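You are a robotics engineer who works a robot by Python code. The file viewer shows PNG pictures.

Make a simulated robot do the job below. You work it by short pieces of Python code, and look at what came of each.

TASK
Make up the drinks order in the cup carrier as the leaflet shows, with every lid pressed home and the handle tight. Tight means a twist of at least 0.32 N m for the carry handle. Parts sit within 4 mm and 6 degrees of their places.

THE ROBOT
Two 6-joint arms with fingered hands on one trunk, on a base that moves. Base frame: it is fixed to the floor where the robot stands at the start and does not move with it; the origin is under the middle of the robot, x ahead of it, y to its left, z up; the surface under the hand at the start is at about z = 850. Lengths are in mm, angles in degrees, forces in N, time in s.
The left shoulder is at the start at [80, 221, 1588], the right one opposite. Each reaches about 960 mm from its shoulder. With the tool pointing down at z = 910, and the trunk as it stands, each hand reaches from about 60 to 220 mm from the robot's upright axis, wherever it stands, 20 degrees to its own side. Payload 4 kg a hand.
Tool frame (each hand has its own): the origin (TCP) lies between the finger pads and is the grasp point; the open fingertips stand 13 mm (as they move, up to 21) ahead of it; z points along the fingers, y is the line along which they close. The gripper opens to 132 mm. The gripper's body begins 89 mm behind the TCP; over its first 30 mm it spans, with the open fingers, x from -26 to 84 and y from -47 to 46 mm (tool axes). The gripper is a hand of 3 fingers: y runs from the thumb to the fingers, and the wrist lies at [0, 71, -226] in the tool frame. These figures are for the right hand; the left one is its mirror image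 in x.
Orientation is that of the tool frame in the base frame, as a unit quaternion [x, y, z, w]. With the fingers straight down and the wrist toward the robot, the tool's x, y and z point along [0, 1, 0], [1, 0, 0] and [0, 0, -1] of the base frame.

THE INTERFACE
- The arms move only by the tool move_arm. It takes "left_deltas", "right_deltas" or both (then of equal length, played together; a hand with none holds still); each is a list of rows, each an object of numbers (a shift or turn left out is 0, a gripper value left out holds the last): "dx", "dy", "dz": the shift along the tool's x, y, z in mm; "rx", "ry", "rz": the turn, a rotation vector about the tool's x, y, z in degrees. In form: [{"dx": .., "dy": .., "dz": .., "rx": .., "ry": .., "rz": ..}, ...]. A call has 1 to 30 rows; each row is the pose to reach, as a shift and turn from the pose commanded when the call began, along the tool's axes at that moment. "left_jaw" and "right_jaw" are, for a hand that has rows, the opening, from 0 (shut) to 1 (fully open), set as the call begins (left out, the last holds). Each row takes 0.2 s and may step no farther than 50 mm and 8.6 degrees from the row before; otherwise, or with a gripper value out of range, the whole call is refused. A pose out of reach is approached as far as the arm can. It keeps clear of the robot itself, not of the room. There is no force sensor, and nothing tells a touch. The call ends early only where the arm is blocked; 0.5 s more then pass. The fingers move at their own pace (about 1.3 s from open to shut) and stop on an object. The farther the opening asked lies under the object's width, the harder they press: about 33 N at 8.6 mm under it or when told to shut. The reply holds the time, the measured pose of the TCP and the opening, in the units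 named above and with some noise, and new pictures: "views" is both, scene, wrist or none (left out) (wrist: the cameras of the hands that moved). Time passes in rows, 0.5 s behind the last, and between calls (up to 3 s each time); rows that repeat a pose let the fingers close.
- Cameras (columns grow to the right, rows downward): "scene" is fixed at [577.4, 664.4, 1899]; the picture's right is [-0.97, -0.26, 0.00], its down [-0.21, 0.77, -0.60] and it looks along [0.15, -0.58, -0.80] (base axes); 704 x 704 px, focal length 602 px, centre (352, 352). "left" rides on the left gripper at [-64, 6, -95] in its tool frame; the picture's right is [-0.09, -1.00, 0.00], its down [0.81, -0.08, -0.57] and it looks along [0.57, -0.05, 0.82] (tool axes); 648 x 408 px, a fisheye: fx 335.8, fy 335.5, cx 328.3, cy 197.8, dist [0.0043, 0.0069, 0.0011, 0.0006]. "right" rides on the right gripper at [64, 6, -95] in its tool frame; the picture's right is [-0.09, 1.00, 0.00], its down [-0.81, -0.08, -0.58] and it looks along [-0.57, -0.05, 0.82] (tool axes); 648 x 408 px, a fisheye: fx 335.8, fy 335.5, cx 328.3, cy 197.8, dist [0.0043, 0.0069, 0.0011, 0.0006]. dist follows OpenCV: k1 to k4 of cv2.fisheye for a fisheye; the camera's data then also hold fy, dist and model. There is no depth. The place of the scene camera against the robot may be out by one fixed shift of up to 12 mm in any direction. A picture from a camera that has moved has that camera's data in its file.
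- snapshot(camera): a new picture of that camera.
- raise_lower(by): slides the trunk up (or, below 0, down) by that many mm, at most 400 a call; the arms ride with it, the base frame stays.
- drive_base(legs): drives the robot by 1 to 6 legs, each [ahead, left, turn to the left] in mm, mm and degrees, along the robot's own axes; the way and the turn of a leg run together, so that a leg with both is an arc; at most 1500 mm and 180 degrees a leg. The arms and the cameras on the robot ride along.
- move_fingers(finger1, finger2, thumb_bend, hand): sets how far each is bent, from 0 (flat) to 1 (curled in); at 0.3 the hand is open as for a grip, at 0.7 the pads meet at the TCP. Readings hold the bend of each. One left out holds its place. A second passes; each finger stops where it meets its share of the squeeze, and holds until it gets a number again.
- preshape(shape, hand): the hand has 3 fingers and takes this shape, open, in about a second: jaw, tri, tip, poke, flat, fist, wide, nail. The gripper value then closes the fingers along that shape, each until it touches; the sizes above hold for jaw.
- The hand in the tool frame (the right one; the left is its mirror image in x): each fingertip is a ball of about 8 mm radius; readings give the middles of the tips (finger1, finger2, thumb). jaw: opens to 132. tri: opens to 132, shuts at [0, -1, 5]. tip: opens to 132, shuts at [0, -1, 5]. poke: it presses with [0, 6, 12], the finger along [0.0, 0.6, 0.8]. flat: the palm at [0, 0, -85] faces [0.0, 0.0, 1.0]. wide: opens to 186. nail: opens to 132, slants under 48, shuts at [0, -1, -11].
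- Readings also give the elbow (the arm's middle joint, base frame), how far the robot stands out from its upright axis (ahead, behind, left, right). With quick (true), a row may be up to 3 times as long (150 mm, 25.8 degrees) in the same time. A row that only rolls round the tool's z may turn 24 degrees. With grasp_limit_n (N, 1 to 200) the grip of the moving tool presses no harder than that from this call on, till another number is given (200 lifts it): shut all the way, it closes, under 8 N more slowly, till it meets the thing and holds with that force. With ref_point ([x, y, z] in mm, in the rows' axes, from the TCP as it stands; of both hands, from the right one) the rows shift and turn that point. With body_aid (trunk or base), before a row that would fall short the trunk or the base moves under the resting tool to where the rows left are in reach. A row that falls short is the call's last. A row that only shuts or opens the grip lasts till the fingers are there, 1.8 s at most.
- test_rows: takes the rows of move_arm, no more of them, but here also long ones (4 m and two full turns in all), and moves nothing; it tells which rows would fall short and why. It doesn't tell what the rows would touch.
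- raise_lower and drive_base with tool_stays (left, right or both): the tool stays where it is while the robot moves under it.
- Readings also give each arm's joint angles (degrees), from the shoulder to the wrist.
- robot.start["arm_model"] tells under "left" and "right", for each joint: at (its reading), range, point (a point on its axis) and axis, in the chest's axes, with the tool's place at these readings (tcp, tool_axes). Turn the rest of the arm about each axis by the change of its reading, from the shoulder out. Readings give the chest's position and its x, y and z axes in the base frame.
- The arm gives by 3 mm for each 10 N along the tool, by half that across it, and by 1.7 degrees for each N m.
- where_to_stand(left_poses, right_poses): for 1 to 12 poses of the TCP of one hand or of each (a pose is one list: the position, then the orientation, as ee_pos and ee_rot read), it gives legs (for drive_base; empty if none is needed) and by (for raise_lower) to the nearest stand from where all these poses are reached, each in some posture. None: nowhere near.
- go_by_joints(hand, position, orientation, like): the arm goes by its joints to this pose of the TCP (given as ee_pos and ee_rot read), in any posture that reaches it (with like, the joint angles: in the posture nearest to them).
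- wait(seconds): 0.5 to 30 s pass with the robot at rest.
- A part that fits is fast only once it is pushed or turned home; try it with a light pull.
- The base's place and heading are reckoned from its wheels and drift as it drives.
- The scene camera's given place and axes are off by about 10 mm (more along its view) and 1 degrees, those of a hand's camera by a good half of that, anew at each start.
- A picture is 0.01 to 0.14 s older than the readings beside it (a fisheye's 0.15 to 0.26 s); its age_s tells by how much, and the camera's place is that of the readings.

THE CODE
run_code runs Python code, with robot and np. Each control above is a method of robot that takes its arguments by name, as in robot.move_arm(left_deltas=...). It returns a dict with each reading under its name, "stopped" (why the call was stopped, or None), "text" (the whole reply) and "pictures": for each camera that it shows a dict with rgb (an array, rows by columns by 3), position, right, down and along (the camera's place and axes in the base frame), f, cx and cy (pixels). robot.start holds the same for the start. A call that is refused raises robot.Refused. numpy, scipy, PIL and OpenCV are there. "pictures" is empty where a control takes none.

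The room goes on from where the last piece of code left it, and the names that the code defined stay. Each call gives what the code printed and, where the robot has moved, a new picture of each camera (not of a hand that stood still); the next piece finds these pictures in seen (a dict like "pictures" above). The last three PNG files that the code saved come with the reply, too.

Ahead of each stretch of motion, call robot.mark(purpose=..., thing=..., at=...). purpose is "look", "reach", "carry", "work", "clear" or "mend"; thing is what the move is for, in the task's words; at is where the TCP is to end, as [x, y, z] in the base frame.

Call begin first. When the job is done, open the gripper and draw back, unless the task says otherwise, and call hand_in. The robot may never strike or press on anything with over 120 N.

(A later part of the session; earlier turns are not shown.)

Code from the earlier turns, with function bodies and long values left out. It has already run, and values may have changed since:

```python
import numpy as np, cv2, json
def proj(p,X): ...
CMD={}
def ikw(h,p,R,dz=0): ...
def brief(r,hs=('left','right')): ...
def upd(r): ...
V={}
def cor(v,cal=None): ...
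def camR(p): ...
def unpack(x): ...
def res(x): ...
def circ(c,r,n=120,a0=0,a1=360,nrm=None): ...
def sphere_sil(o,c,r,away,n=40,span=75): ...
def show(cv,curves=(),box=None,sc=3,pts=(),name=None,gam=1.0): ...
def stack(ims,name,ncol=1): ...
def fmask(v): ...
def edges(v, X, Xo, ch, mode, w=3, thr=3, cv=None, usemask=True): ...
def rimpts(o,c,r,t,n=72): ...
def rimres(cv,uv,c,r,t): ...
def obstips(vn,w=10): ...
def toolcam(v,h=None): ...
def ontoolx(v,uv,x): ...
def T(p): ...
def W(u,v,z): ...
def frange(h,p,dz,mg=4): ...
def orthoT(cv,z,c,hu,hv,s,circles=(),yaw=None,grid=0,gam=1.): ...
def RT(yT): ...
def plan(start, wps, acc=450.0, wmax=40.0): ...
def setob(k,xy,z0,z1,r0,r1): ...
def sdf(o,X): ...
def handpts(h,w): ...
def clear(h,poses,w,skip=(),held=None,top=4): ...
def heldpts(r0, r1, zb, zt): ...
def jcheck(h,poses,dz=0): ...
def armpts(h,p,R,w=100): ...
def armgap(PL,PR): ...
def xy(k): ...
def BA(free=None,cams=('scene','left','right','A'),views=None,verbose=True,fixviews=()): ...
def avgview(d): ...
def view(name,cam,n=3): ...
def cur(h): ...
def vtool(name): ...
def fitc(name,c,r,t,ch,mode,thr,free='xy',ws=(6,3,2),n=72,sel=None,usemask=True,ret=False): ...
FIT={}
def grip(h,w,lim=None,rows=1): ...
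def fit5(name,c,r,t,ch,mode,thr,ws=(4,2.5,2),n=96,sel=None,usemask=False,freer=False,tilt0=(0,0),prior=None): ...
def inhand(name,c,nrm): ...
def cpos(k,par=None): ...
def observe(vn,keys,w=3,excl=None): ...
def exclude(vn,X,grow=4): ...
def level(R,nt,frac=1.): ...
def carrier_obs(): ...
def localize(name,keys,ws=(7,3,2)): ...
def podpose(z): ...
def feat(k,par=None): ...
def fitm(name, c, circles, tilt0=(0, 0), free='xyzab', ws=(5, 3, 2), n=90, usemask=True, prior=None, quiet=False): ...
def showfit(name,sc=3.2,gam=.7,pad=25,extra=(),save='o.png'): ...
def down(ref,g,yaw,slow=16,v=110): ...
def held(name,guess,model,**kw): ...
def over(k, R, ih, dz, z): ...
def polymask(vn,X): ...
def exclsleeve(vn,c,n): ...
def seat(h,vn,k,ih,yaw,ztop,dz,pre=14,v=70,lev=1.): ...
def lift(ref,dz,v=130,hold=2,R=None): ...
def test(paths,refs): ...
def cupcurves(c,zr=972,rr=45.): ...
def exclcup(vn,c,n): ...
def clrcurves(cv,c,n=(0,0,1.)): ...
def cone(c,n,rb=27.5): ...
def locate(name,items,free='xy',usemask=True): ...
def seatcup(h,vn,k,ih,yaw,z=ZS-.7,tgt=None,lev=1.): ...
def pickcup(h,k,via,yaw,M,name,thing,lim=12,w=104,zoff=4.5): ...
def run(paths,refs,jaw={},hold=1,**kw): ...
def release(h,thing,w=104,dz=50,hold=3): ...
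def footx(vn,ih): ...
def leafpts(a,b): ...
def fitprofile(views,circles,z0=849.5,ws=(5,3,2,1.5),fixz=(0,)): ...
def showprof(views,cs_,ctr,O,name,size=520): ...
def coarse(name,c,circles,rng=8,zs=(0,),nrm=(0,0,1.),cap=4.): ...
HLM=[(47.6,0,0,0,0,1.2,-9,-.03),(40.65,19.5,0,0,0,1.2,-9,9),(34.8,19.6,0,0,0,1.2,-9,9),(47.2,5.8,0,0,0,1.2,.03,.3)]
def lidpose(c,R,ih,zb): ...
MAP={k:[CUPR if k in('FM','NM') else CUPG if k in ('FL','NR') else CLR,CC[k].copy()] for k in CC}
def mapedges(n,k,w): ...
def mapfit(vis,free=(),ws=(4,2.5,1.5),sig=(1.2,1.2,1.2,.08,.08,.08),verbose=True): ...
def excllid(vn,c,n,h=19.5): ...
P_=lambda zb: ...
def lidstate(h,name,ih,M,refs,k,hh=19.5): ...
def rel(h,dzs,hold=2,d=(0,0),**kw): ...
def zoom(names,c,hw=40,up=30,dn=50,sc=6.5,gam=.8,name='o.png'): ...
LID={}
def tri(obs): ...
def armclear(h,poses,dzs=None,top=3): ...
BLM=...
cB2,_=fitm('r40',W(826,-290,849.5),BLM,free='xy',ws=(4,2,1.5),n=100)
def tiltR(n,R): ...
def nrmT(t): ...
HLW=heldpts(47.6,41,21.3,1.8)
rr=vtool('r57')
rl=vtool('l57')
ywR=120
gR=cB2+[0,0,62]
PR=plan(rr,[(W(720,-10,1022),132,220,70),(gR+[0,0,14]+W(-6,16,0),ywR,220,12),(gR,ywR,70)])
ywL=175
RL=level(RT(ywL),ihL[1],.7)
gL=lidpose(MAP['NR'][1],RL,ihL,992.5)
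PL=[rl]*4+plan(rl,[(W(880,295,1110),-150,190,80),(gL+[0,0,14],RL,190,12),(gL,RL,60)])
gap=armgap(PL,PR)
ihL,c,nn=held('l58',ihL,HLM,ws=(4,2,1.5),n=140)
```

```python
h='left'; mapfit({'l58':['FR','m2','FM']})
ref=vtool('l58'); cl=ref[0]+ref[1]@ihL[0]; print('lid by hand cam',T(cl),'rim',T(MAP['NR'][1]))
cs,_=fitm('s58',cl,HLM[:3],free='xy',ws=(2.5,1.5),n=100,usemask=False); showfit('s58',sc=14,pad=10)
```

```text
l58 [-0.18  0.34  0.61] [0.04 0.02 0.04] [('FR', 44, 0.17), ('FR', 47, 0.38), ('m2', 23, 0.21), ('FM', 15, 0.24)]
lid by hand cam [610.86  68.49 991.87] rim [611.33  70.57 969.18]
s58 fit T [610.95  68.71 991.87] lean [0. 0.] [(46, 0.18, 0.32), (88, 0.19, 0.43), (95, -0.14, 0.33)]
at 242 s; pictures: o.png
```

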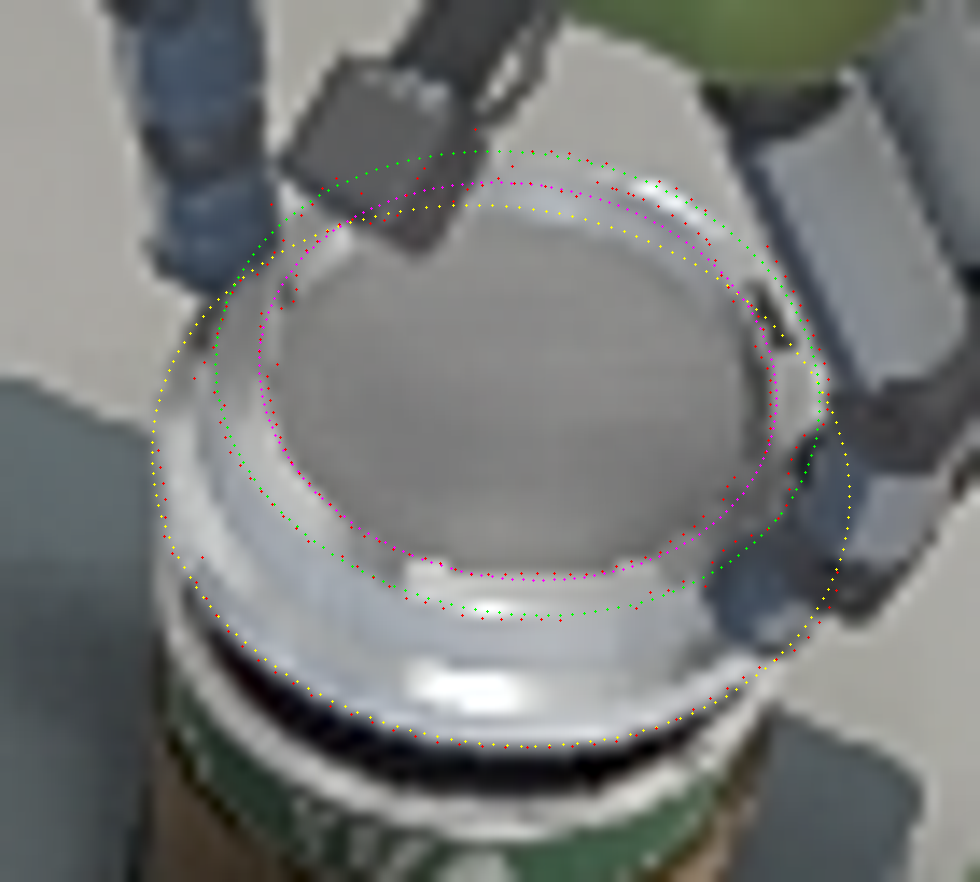

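```python
R1=level(RT(175),ihL[1],.7); k='NR'
P=plan(ref,[(lidpose(MAP[k][1],R1,ihL,977),R1,50,3),(lidpose(MAP[k][1],R1,ihL,964),R1,18)])
r=run({h:P},{h:ref},hold=3)
ihL,c,nn=lidstate(h,'l59',ihL,HLM,['FR','m2','FM'],k)
```

```text
t=244.2 left: T[611.25  69.8  985.69] err [ 1.26 -0.72 -0.06] yawT 175.1 tilt [-0.19  0.1 ] grip 72.4 chestz 1587.2
  in hand [-0.45 -1.32 21.48] [0.55 0.12]
  lid rel. rim [ 0.16 -0.58 -4.15] lean [ 0.11 -0.6 ] tcp-cmd [ 0.24 -0.88  0.77] corr [-0.93 -0.08  0.78] tips [[-12.2, 43.6, 5.1], [11.9, 43.1, 5.4], [-0.8, -46.6, 4.1]] [(30, 0.3, 0.3), (96, 0.01, 0.31), (114, -0.19, 0.35), (16, -0.27, 0.32)]
at 244 s; pictures: scene, left
```

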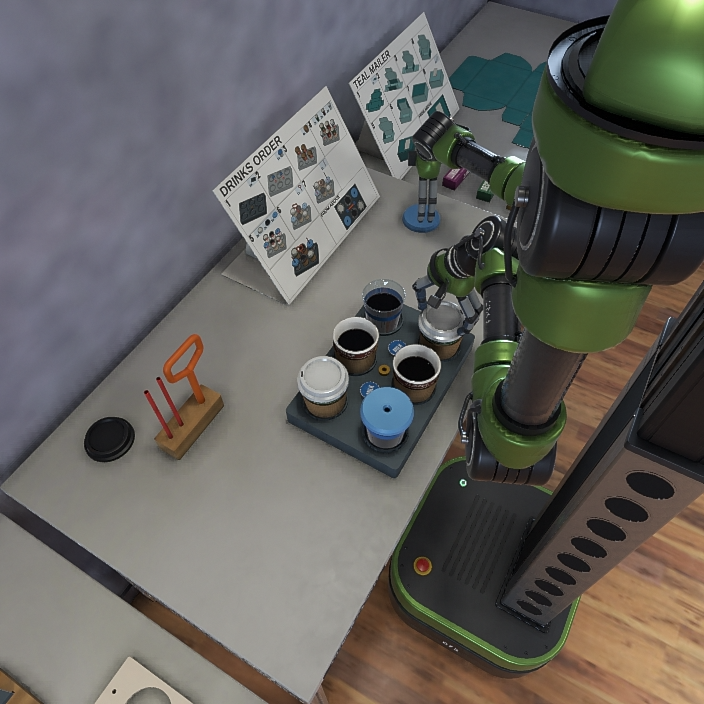

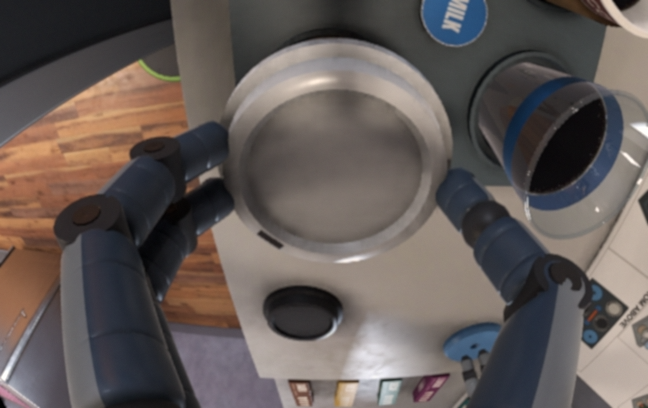

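```python
robot.mark(purpose='work',thing='white lid',at=list(map(float,CMD[h][0]-[0,0,2])))
r=rel(h,[-3,-6,-8.5],hold=3); _=lidstate(h,'l60',ihL,HLM,['FR','m2','FM'],k); view('s60','scene')
r=rel(h,[5,10,14,17],hold=3); ihL,c,nn=lidstate(h,'l61',ihL,HLM,['FR','m2','FM'],k); view('s61','scene'); zoom(['s60','s61'],MAP[k][1],sc=10)
```

```text
t=245.5 left: T[610.35  69.61 982.59] err [ 0.36 -0.91  5.33] yawT 175.1 tilt [-0.24 -0.16] grip 72.0 chestz 1587.0
  in hand [-0.6  -1.11 20.21] [0.81 0.06]
  lid rel. rim [-0.11 -0.92 -5.43] lean [ 0.18 -0.62] tcp-cmd [ 0.18 -1.31  6.71] corr [-0.06 -0.35  1.35] tips [[-12.1, 44.2, 4.8], [11.9, 43.1, 5.4], [-0.8, -46.6, 4.1]] [(31, 0.31, 0.31), (94, 0.04, 0.3), (116, -0.22, 0.38), (15, -0.3, 0.3)]
t=247.0 left: T[610.29  71.03 992.65] err [ 0.3   0.52 -1.61] yawT 175.2 tilt [-0.12  0.01] grip 72.0 chestz 1586.9
  in hand [-0.44 -1.19 21.65] [0.36 0.17]
  lid rel. rim [-0.11 -0.27  2.21] lean [ 0.   -0.31] tcp-cmd [ 0.07 -0.53 -1.2 ] corr [-0.04 -0.99  0.36] tips [[-11.9, 42.3, 5.3], [11.9, 43.1, 5.4], [-0.8, -46.6, 4.1]] [(30, 0.27, 0.27), (93, 0.03, 0.3), (109, -0.19, 0.36), (16, -0.35, 0.37)]
at 247 s; pictures: scene, left, o.png
```

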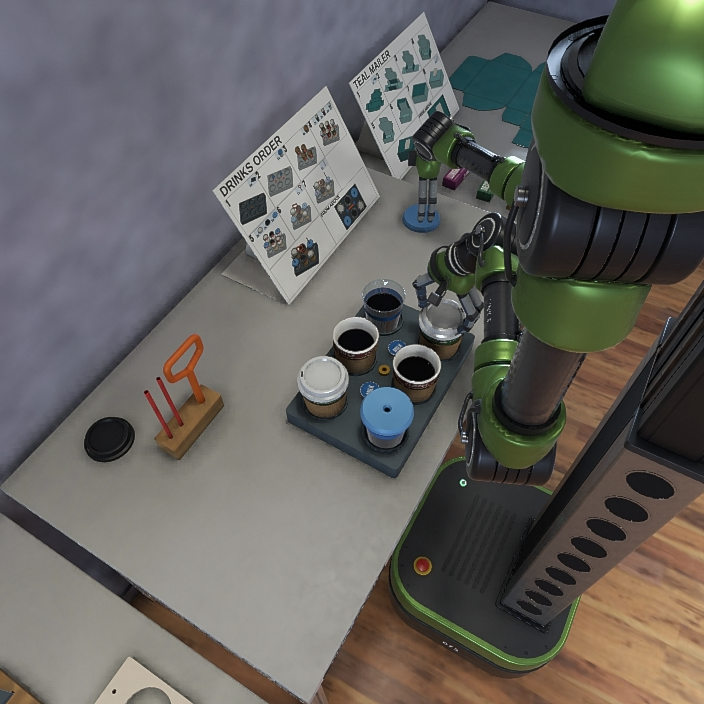

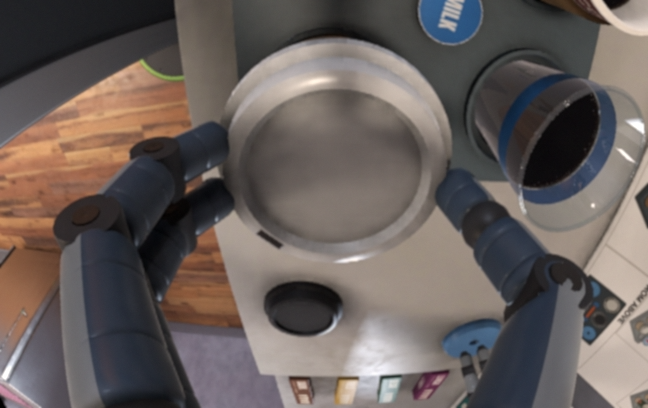

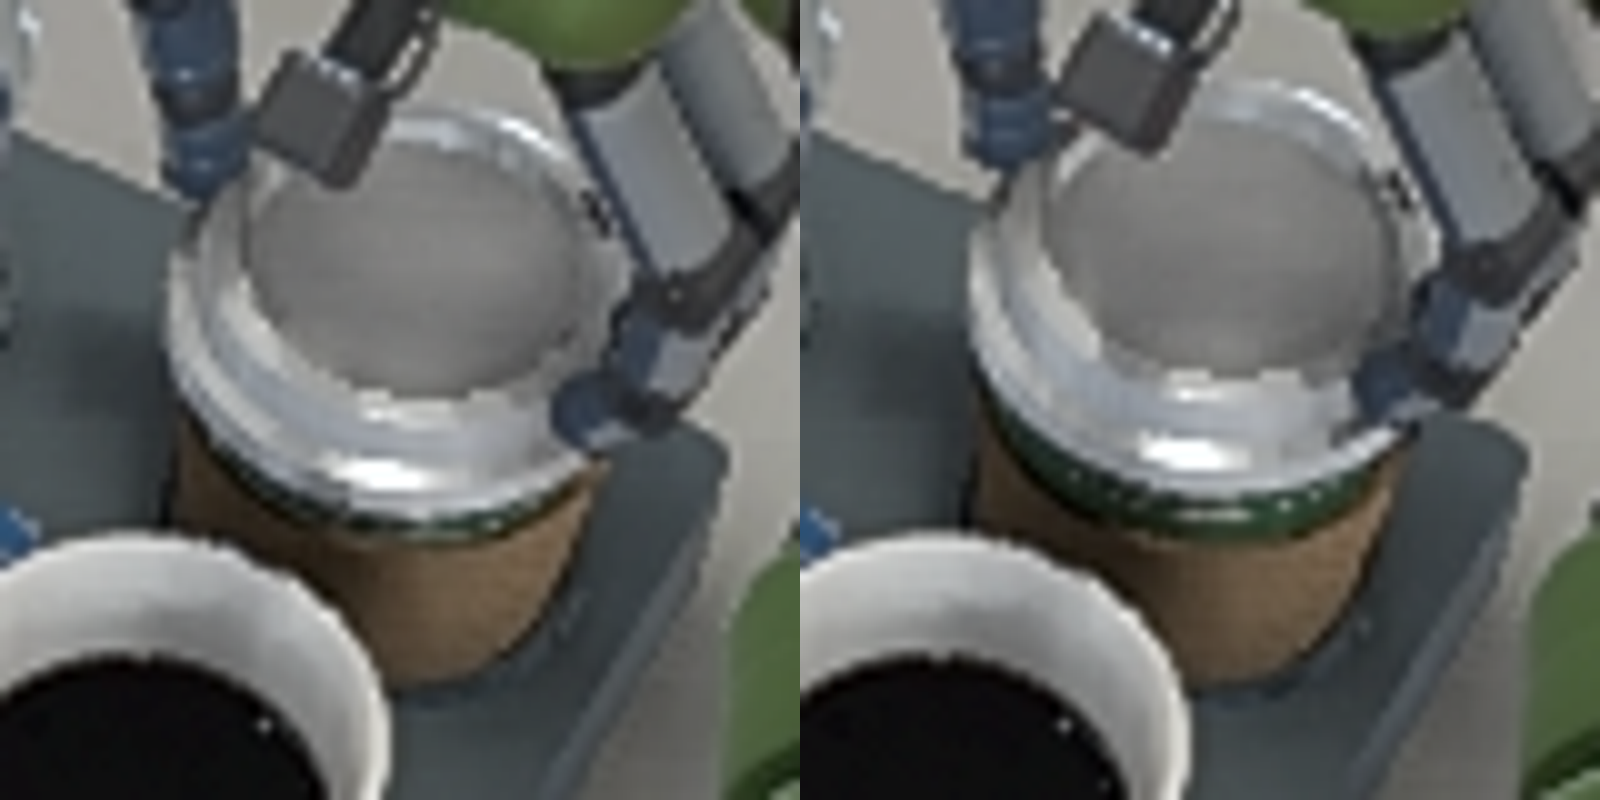

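```python
r=rel(h,[-4.5,-8.2],hold=1,d=(-0.4,-1.4))
setob('cNR',W(610.8,69,0),855,984,34,48)
r=release(h,'white lid',w=104,dz=45)
view('l62','left'); mapfit({'l62':['FR','m2','FM']},verbose=False)
LID['NR'],nn=fitm('l62',W(610.8,69,963.5),HLM,ws=(4,2,1.5),n=140)
view('r62','right'); cB2,nn=fitm('r62',cB2,BLM,free='xyz',ws=(5,2,1.5),n=140); showfit('r62',sc=5)
print(T(vtool('r62')[0]))
```

```text
t=247.9 left: T[610.21  69.21 984.89] err [ 0.62  0.1  -1.16] yawT 175.2 tilt [-0.1   0.02] grip 72.0 chestz 1587.0
t=250.8 left: T[ 609.95   70.24 1028.94] err [-0.26  1.03 -0.94] yawT 175.1 tilt [-0.08  0.1 ] grip 102.0 chestz 1586.9
l62 fit T [611.19  69.2  963.79] lean [ 0.29 -0.25] [(30, 0.44, 0.45), (118, -0.04, 0.36), (136, -0.1, 0.26), (31, -0.02, 0.14)]
r62 fit T [ 824.93 -288.34  850.59] lean [0. 0.] [(26, 0.04, 0.08), (42, -0.05, 0.11), (140, 0.33, 0.34), (48, -0.11, 0.16)]
[ 823.53 -290.46  912.28]
at 251 s; pictures: scene, left, o.png
```

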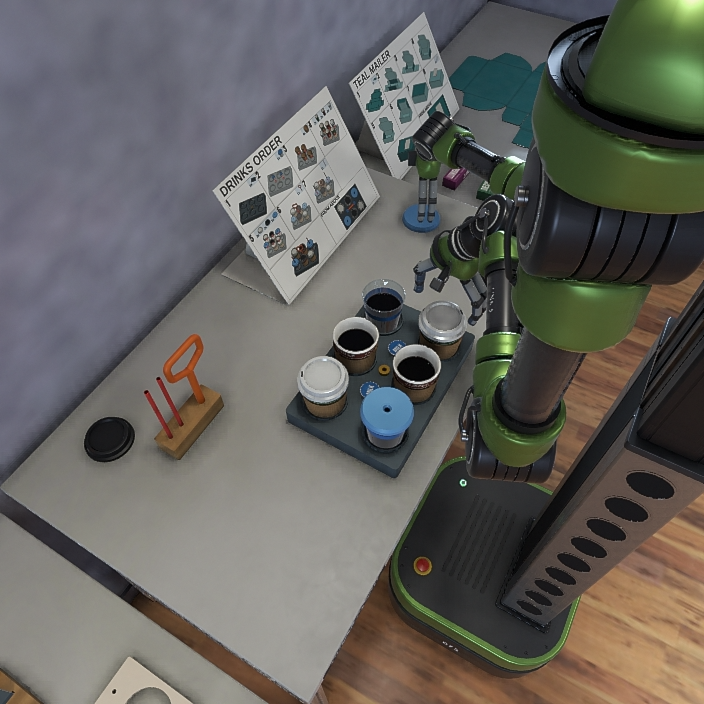

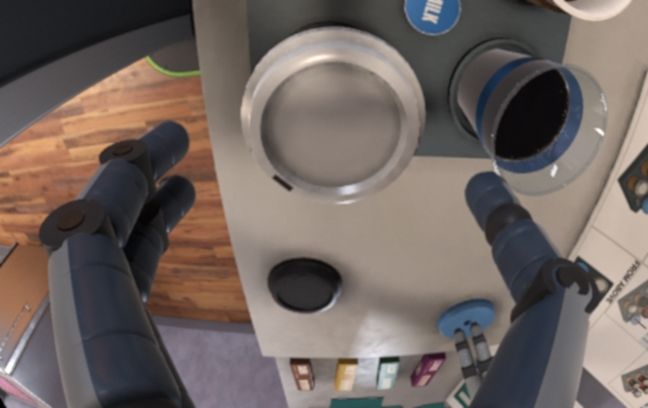

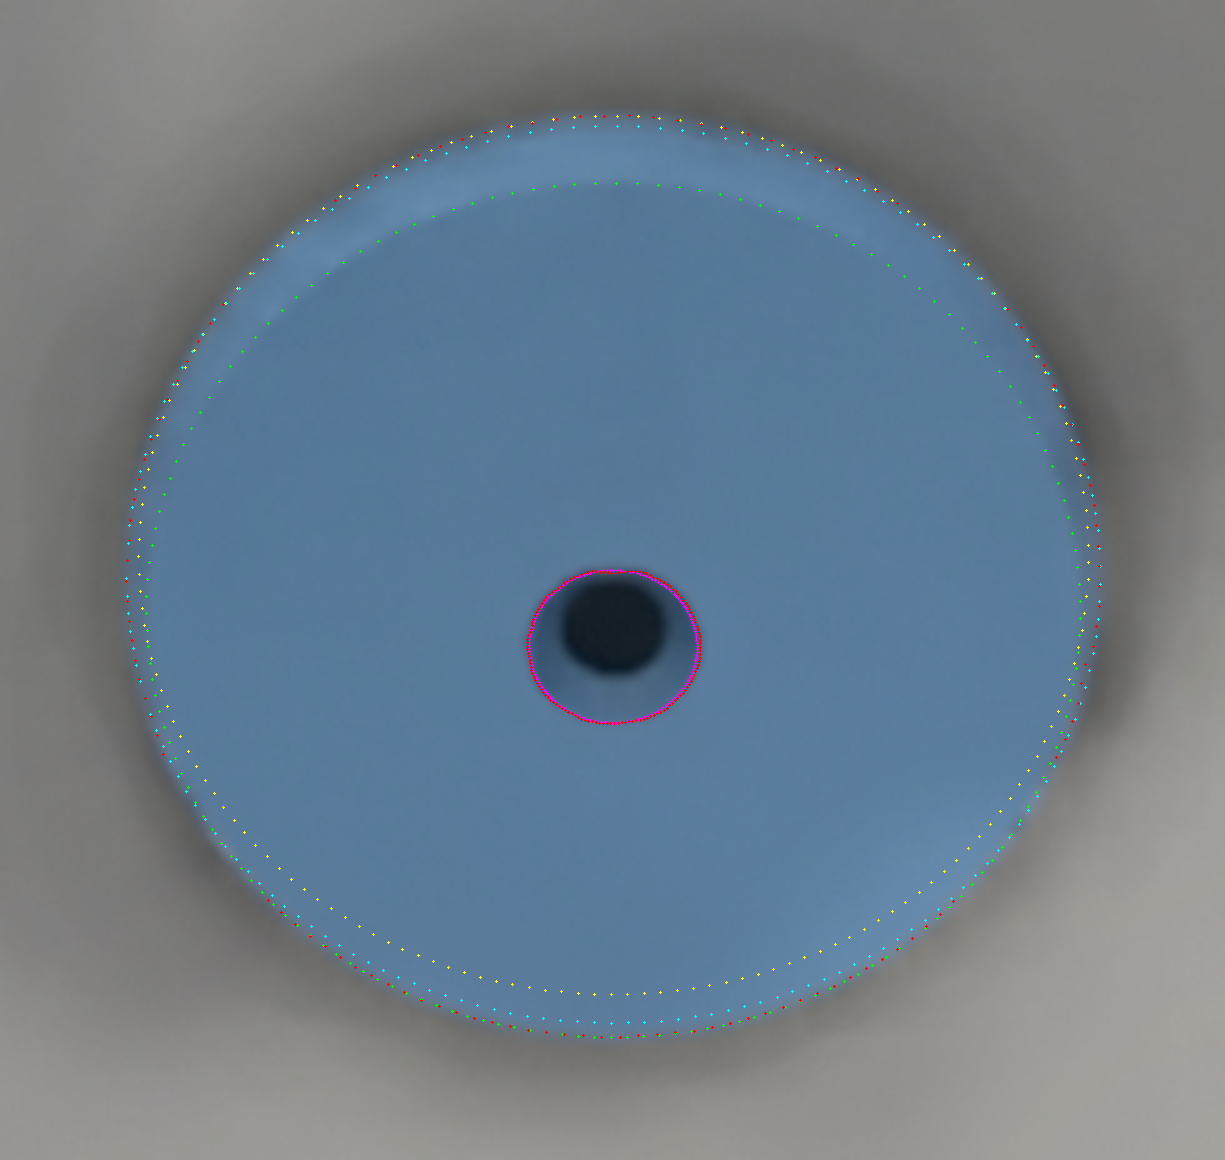

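```python
def flow(a,b,box):
    x0,y0,x1,y1=box; A=V[a]['f32'][y0:y1,x0:x1].mean(2).astype(np.float32); B=V[b]['f32'][y0:y1,x0:x1].mean(2).astype(np.float32)
    M=np.eye(2,3,dtype=np.float32); cc,M=cv2.findTransformECC(A,B,M,cv2.MOTION_TRANSLATION,(3,200,1e-6),None,3); return M[:,2].round(2),round(cc,3)
for a,b in (('r53','r55'),('r55','r56'),('r49','r50'),('r50','r51'),('r43','r44')):
    print(a,b,'f1',flow(a,b,(465,122,520,165)),'f1knuckle',flow(a,b,(555,200,625,255)),'thumb',flow(a,b,(130,195,175,250)),'hole',flow(a,b,(285,160,352,222) if a!='r43' else (295,148,360,205)))
cv=cor(V['r53']); p,R=vtool('r53')
for q in ([12,50,5],[0,-53,4],[0,0,-5]): print(q,proj(cv,p+R@np.array(q)),proj(cv,p+R@(np.array(q)+[0,0,-1]))-proj(cv,p+R@np.array(q)))
stack([show(cor(V[n]),[],(425,95,545,225),6.5,gam=.7) for n in ('r41','r43','r33','r53')],'a.png',2)
stack([show(cor(V[n]),[],(115,140,235,270),6.5,gam=.7) for n in ('r41','r43','r33','r53')],'b.png',2)
```

```text
r53 r55 f1 (array([0.84, 0.22], dtype=float32), 0.997) f1knuckle (array([0.65, 0.25], dtype=float32), 0.995) thumb (array([ 1.53, -0.31], dtype=float32), 0.984) hole (array([1.31, 2.02], dtype=float32), 0.99)
r55 r56 f1 (array([-0.76, -0.09], dtype=float32), 0.996) f1knuckle (array([-0.25, -0.01], dtype=float32), 0.999) thumb (array([ 0.09, -0.11], dtype=float32), 0.988) hole (array([-0.04, -2.63], dtype=float32), 0.996)
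r49 r50 f1 (array([-0.12, -0.7 ], dtype=float32), 0.665) f1knuckle (array([-1.73, -0.73], dtype=float32), 0.656) thumb (array([ 0.12, -0.37], dtype=float32), 0.942) hole (array([ 0.07, -0.52], dtype=float32), 0.915)
r50 r51 f1 (array([-0.6,  0.1], dtype=float32), 0.993) f1knuckle (array([-0.25, -0.24], dtype=float32), 0.991) thumb (array([0.17, 0.04], dtype=float32), 0.995) hole (array([ 0.02, -0.12], dtype=float32), 0.994)
r43 r44 f1 (array([-0.01, -0.01], dtype=float32), 1.0) f1knuckle (array([0.  , 0.03], dtype=float32), 1.0) thumb (array([-0.04,  0.05], dtype=float32), 1.0) hole (array([-0.03, -0.01], dtype=float32), 1.0)
[12, 50, 5] [467.99 136.28] [1.04 1.3 ]
[0, -53, 4] [179.2 190.7] [-0.93  1.54]
[0, 0, -5] [321.43 193.69] [-0.05  1.83]
at 251 s; pictures: a.png, b.png
```

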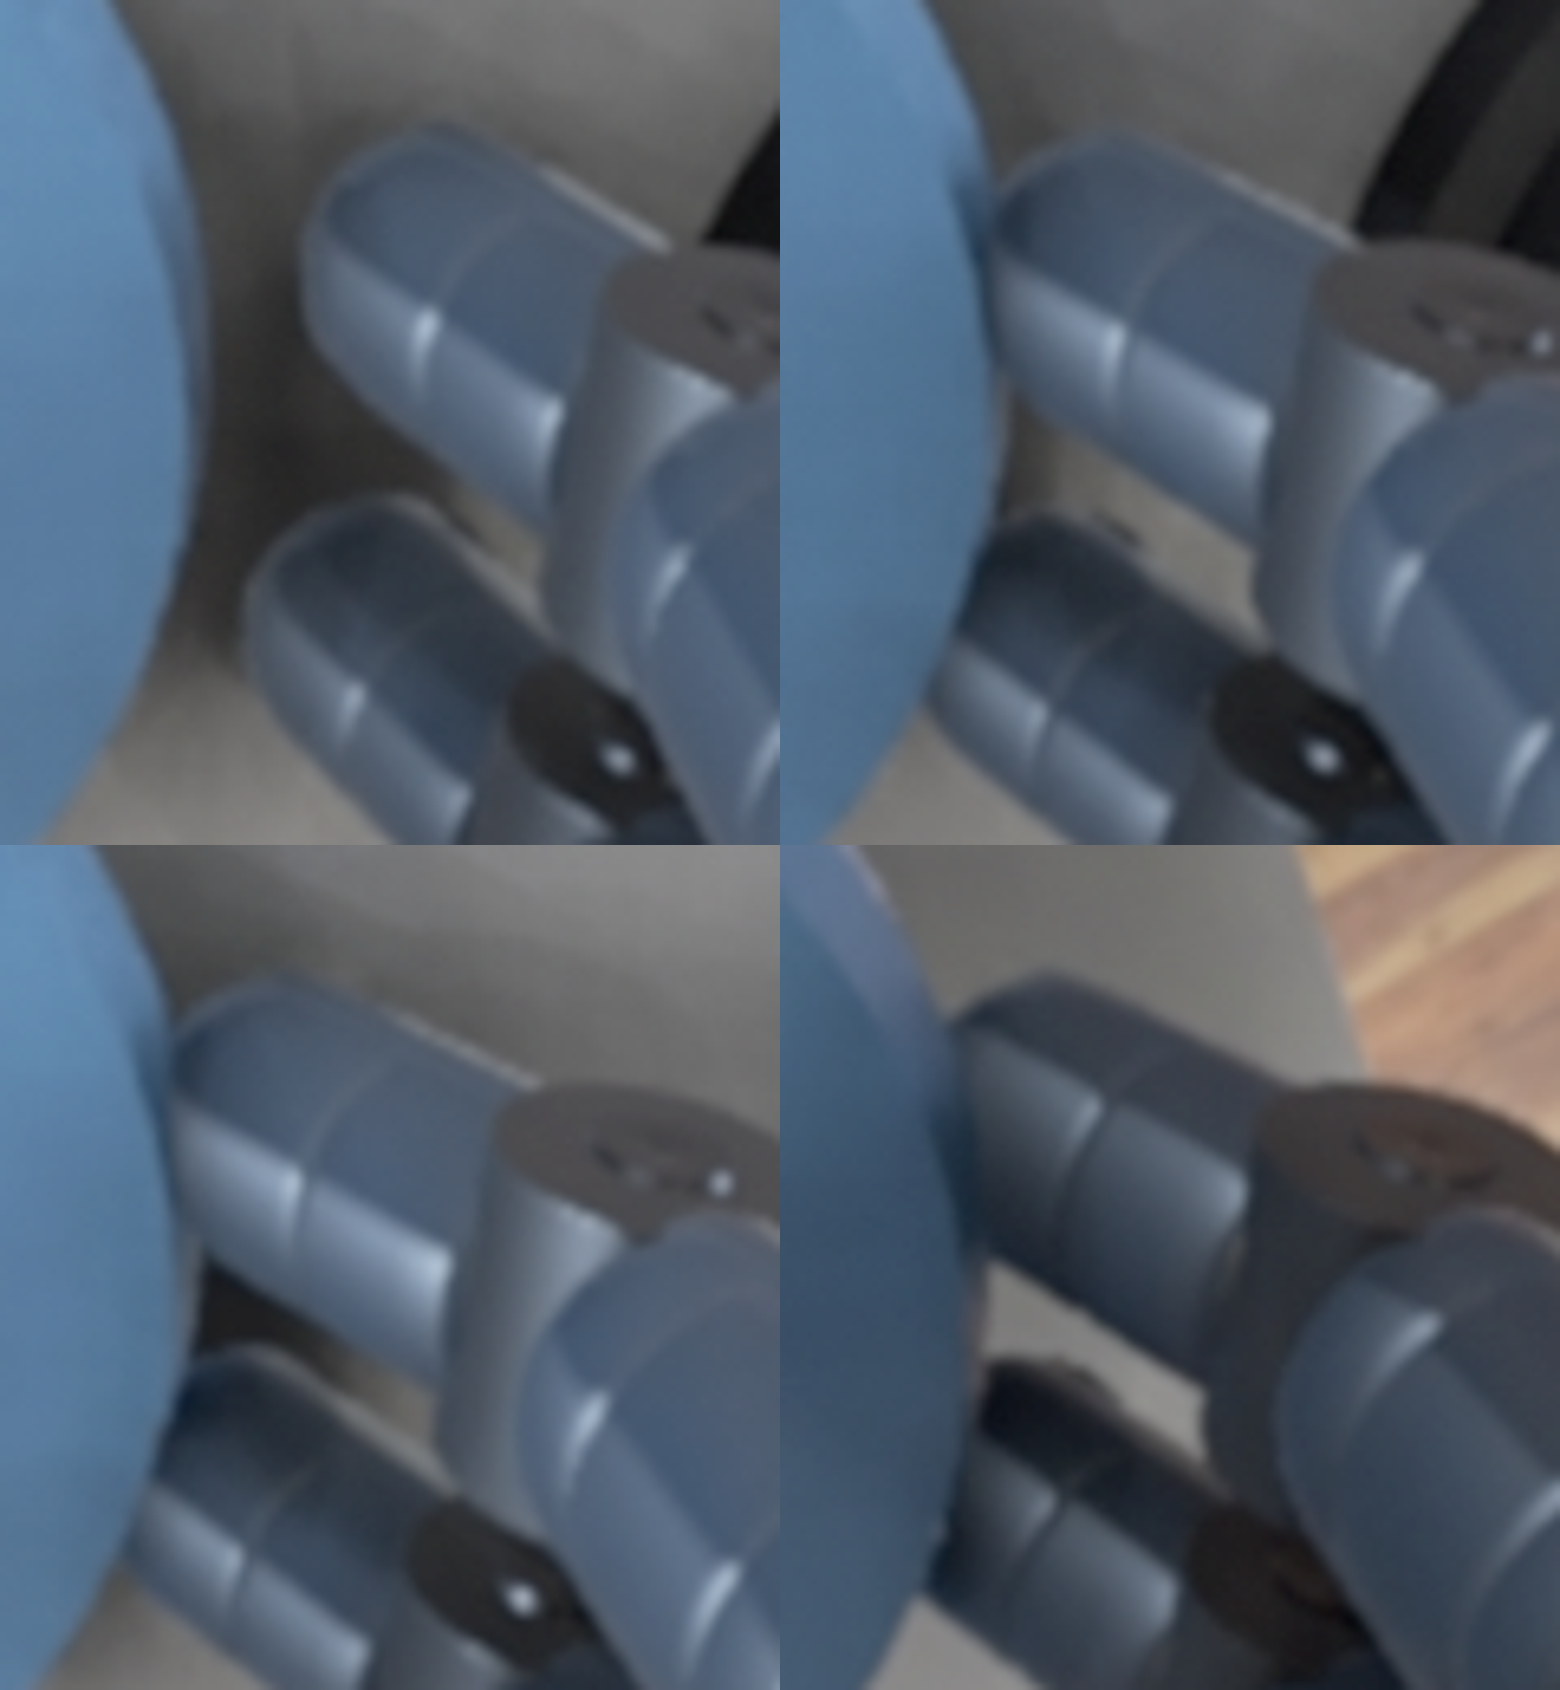

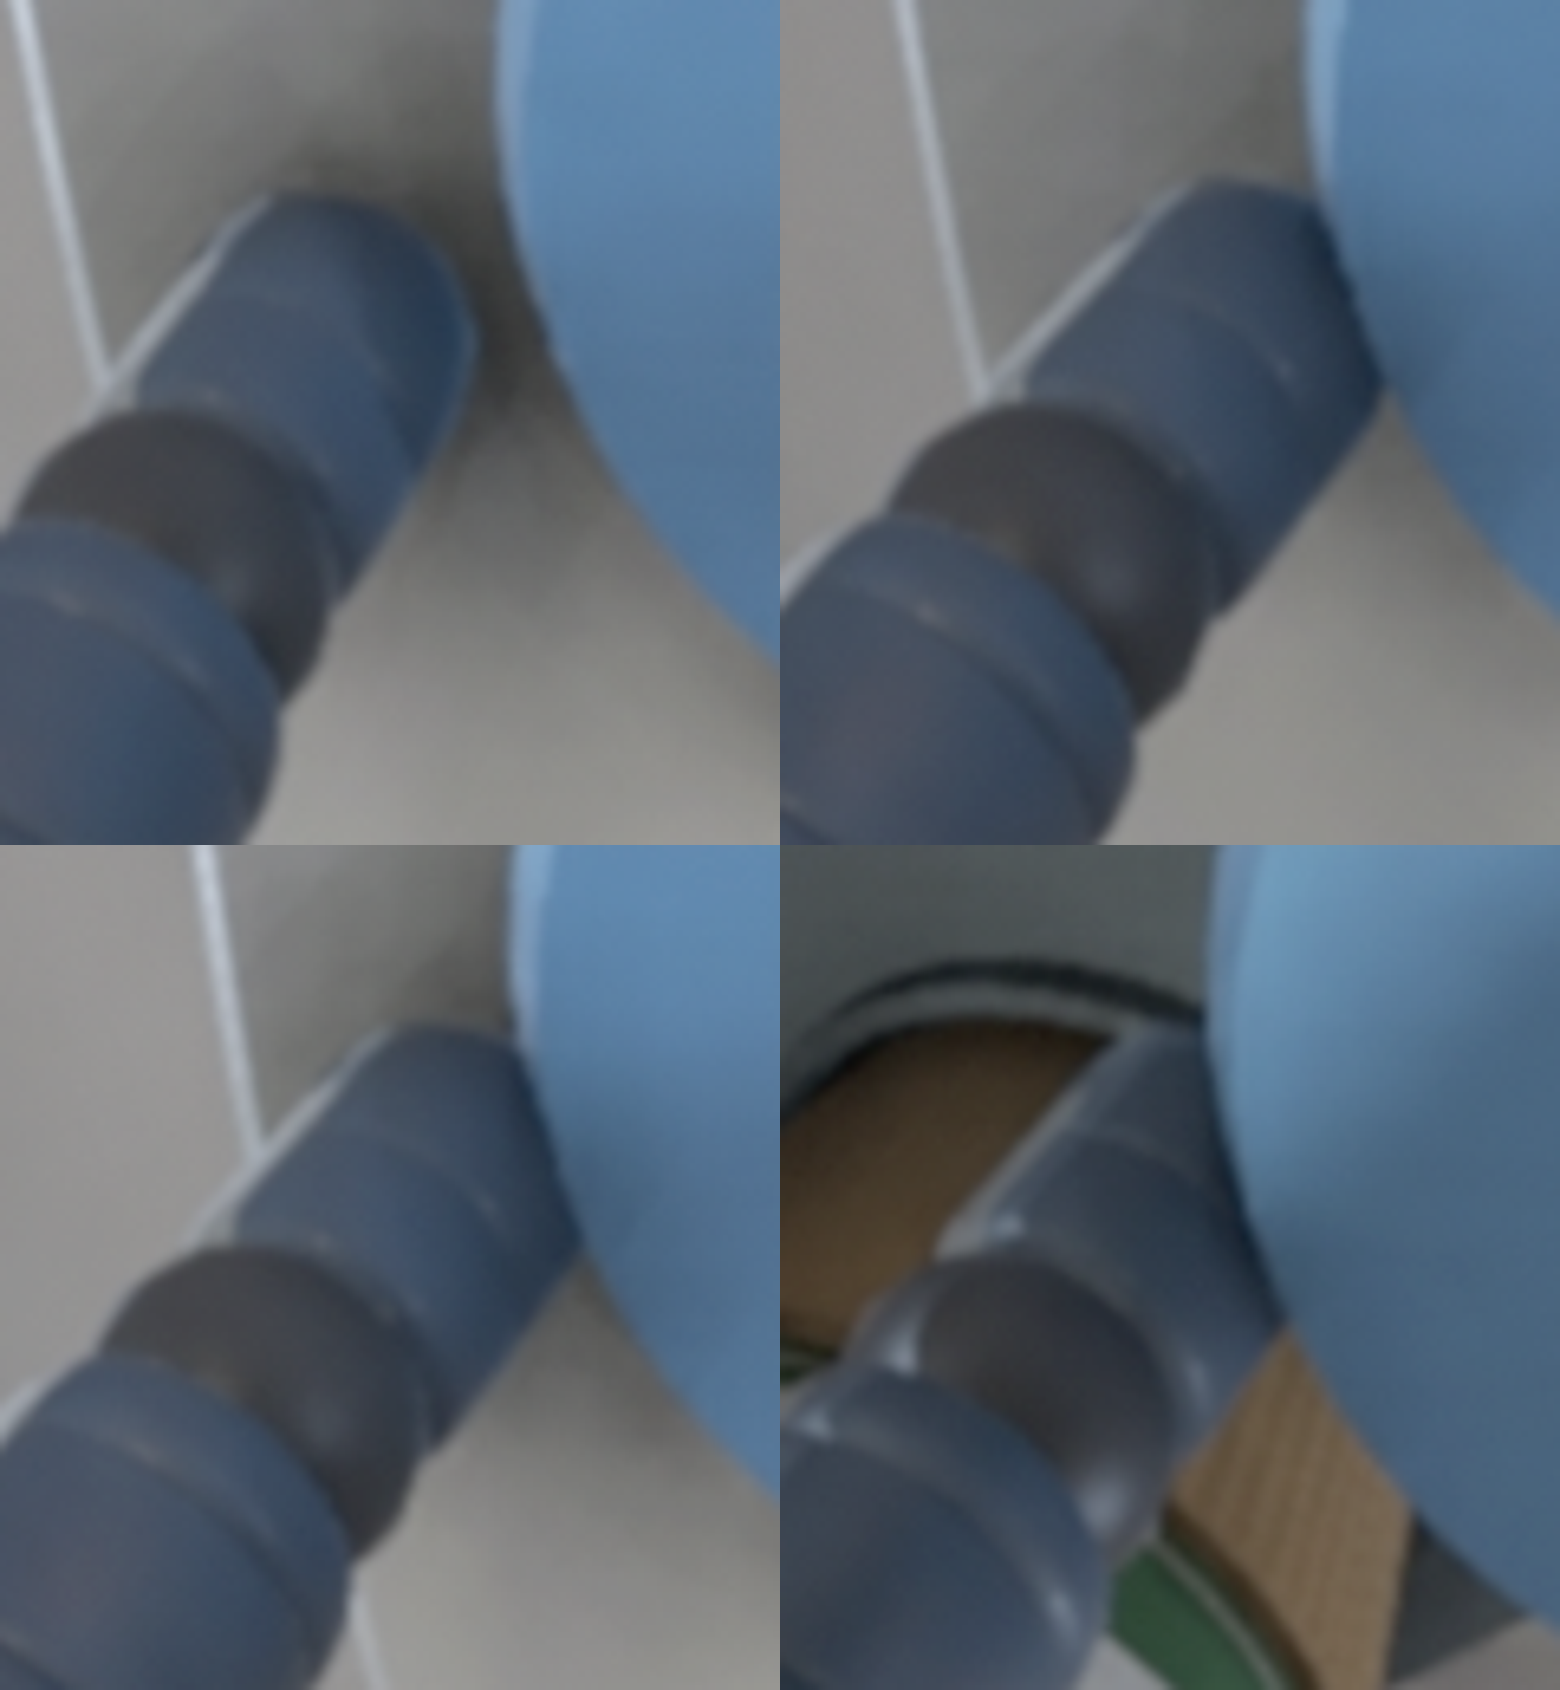

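```python
h='left'; rl=vtool('l62'); cK1=W(1074.5,563,849.5)
for ywL,DZ in ((-135,-175),(-125,-200),(-120,-215)):
    gl=cK1+[0,0,21.3]; R=RT(ywL)
    s=[(q.round(),round(m)) for q,m in ikw('left',gl,R,DZ) if q[5]<0]
    if not s: print(ywL,DZ,'none'); continue
    hv=gl+[0,0,52-DZ]
    PL=plan(rl,[(W(850,330,1112),-150,220,90),(hv,ywL,220)])
    print(ywL,DZ,s,armclear('left',[(gl,R),(gl+[0,0,52],R)],[DZ]*2),clear('left',[(hv,R),(gl,R)],106,skip=('K1',)))
    print('   ',len(PL),jcheck('left',PL),clear('left',PL,104),armclear('left',PL),test({'left':PL},{'left':rl})[:150])
    print('   right',[(q.round(),round(m)) for q,m in ikw('right',*vtool('r62'),DZ) if q[5]<0],armclear('right',[vtool('r62')],[DZ]))
```

```text
-135 -175 [(array([  11.,   50.,    0.,   29.,  -28.,  -48., -133.]), 27)] {'T2': 31, 'handle': 32, 'T1': 35} {'table': 9, 'T2': 28, 'handle': 33, 'T1': 34}
    19 margin 26 maxstep 11 elbow z 1211 q [  11.   46.    0.   45.  -24.  -58. -140.] {'handle': 28, 'cNR': 35, 'T1': 39, 'T2': 46} {'wall': 102, 'handle': 165, 'cNR': 169} ok
   right [(array([  24.,    8.,    0.,  104.,  -23.,  -79., -146.]), 26)] {'cNR': 119, 'slNR': 138, 'carrier': 147}
-125 -200 [(array([  11.,   50.,    0.,   33.,  -32.,  -56., -124.]), 31)] {'handle': 25, 'T1': 31, 'T2': 32} {'table': 9, 'T2': 36, 'handle': 37, 'T1': 40}
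    19 margin 29 maxstep 11 elbow z 1211 q [  11.   48.    0.   46.  -29.  -66. -131.] {'cNR': 35, 'handle': 39, 'cFR': 52, 'T1': 58} {'wall': 99, 'cNR': 169, 'handle': 178} ok
   right [(array([  24.,    9.,    0.,  107.,  -23.,  -83., -147.]), 25)] {'cNR': 110, 'K2': 124, 'slNR': 125}
-120 -215 [(array([  10.,   50.,    0.,   35.,  -34.,  -61., -120.]), 33)] {'handle': 22, 'T1': 28, 'T2': 30} {'table': 9, 'handle': 40, 'T2': 41, 'T1': 43}
    19 margin 29 maxstep 11 elbow z 1211 q [  10.   49.    0.   47.  -31.  -70. -126.] {'cNR': 35, 'handle': 42, 'cFR': 52, 'cNM': 63} {'wall': 97, 'cNR': 169, 'handle': 184} ok
   right [(array([  24.,   10.,    0.,  108.,  -23.,  -85., -148.]), 24)] {'cNR': 107, 'K2': 110, 'carrier': 119}
at 251 s; pictures: scene
```

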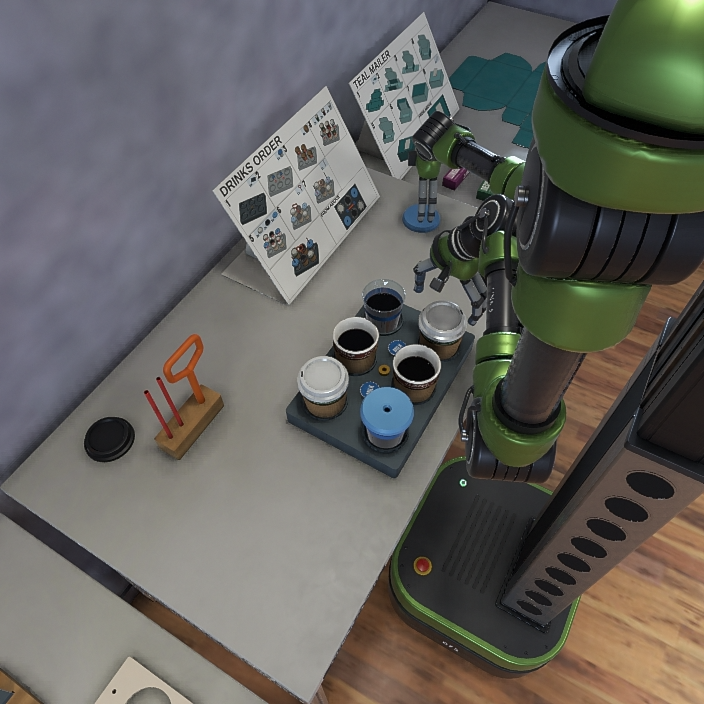

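```python
ywL=-130; DZ=-180; gl=cK1+[0,0,21.3]; hv=gl+[0,0,52-DZ]
PL=plan(rl,[(W(850,330,1116),-150,220,90),(hv,ywL,220)])
print(clear('left',PL,104),armclear('left',[(gl,RT(ywL))],[DZ]),[(q.round(),round(m)) for q,m in ikw('left',gl,RT(ywL),DZ) if q[5]<0])
robot.mark(purpose='reach',thing='black lid',at=list(map(float,gl)))
r=run({'left':PL},{'left':rl},jaw={'left':108},hold=2)
view('l63','left'); view('s63','scene')
c=coarse('l63',cK1,HLM,rng=10); cK1,_=fitm('l63',c,HLM,free='xy',ws=(4,2,1.5),n=120)
show(cor(V['l63']),FIT['Xs']+[np.array([W(951,479,1050),W(951.3,509,1050),W(950.7,418.7,1060)])],None,2.6,name='o.png')
```

```text
{'handle': 33, 'cNR': 35, 'T1': 44, 'cFR': 52} {'handle': 32, 'T2': 33, 'T1': 35} [(array([  11.,   51.,    0.,   28.,  -31.,  -50., -127.]), 26)]
t=255.5 left: T[1076.    565.2  1103.14] err [1.5  2.2  0.34] yawT -130.2 tilt [ 0.11 -0.12] grip 106.0 chestz 1588.0
l63 fit T [1071.79  561.72  849.5 ] lean [0. 0.] [(16, -0.09, 0.09), (106, -0.45, 1.07), (110, -0.15, 0.23), (65, -0.83, 0.83)]
at 256 s; pictures: scene, left, o.png
```

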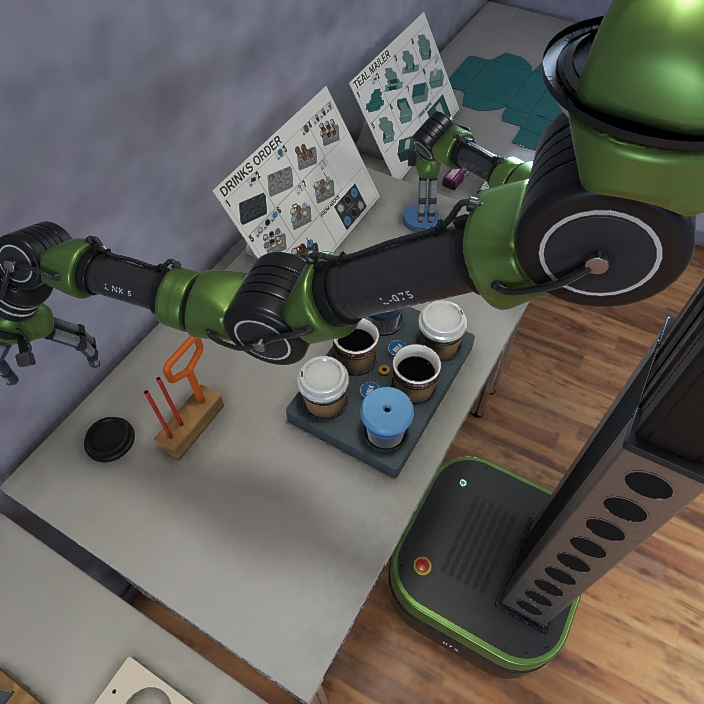

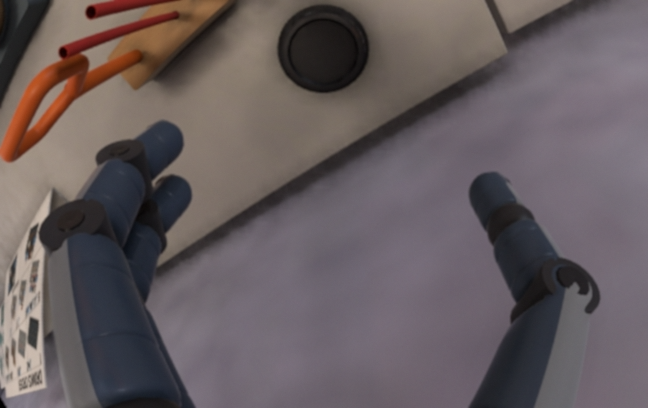

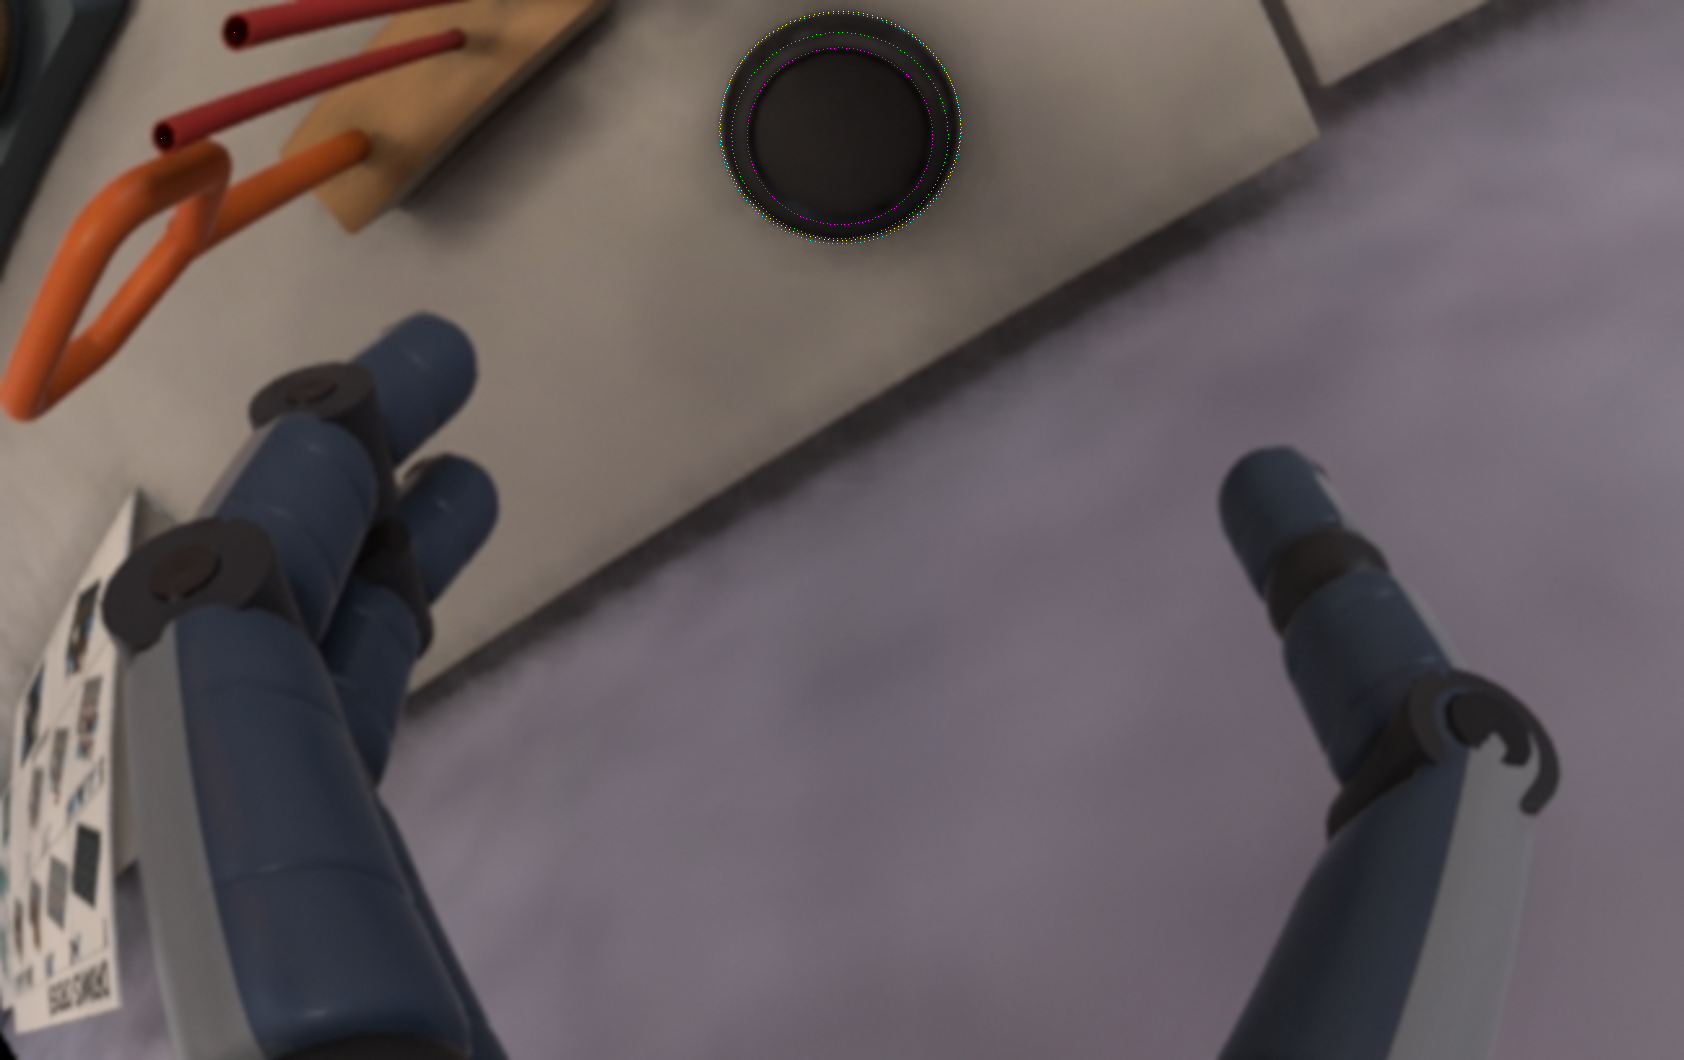

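```python
r=upd(robot.raise_lower(by=DZ,tool_stays='right')); brief(r)
view('l64','left'); view('s64','scene')
cK1,_=fitm('l64',cK1,HLM,free='xy',ws=(6,3,1.5),n=140); showfit('l64',sc=4.5,gam=.5)
rl=vtool('l64'); gl=cK1+[0,0,21.3]; PL=down(rl,gl,ywL); print(jcheck('left',PL),clear('left',PL,106,skip=('K1',)),armclear('left',PL),test({'left':PL},{'left':rl}))
```

```text
t=258.7 stopped=None chest=[360.3, 71.4, 1407.6]
 left: [1184.6  265.6  925.8] yawT=-130.2 tilt=[-0.05 -0.1 ] grip=106.0 q=[10.8, 45.3, 0.0, 48.3, -26.5, -62.7, -135.8]
 right: [ 721.2 -493.5  913.1] yawT=119.6 tilt=[-0.13  0.1 ] grip=102.5 q=[24.8, 7.6, 0.0, 105.5, -22.6, -79.8, -146.6]
l64 fit T [1071.61  561.16  849.5 ] lean [0. 0.] [(26, 0.18, 0.18), (97, -0.51, 0.78), (124, -0.58, 0.58), (35, -0.89, 0.89)]
margin 32 maxstep 4 elbow z 1175 q [  11.   48.    0.   34.  -30.  -53. -129.] {'table': 9, 'T2': 29, 'handle': 32, 'T1': 34} {'handle': 28, 'T2': 30, 'T1': 31} ok
at 259 s; pictures: scene, left, o.png
```

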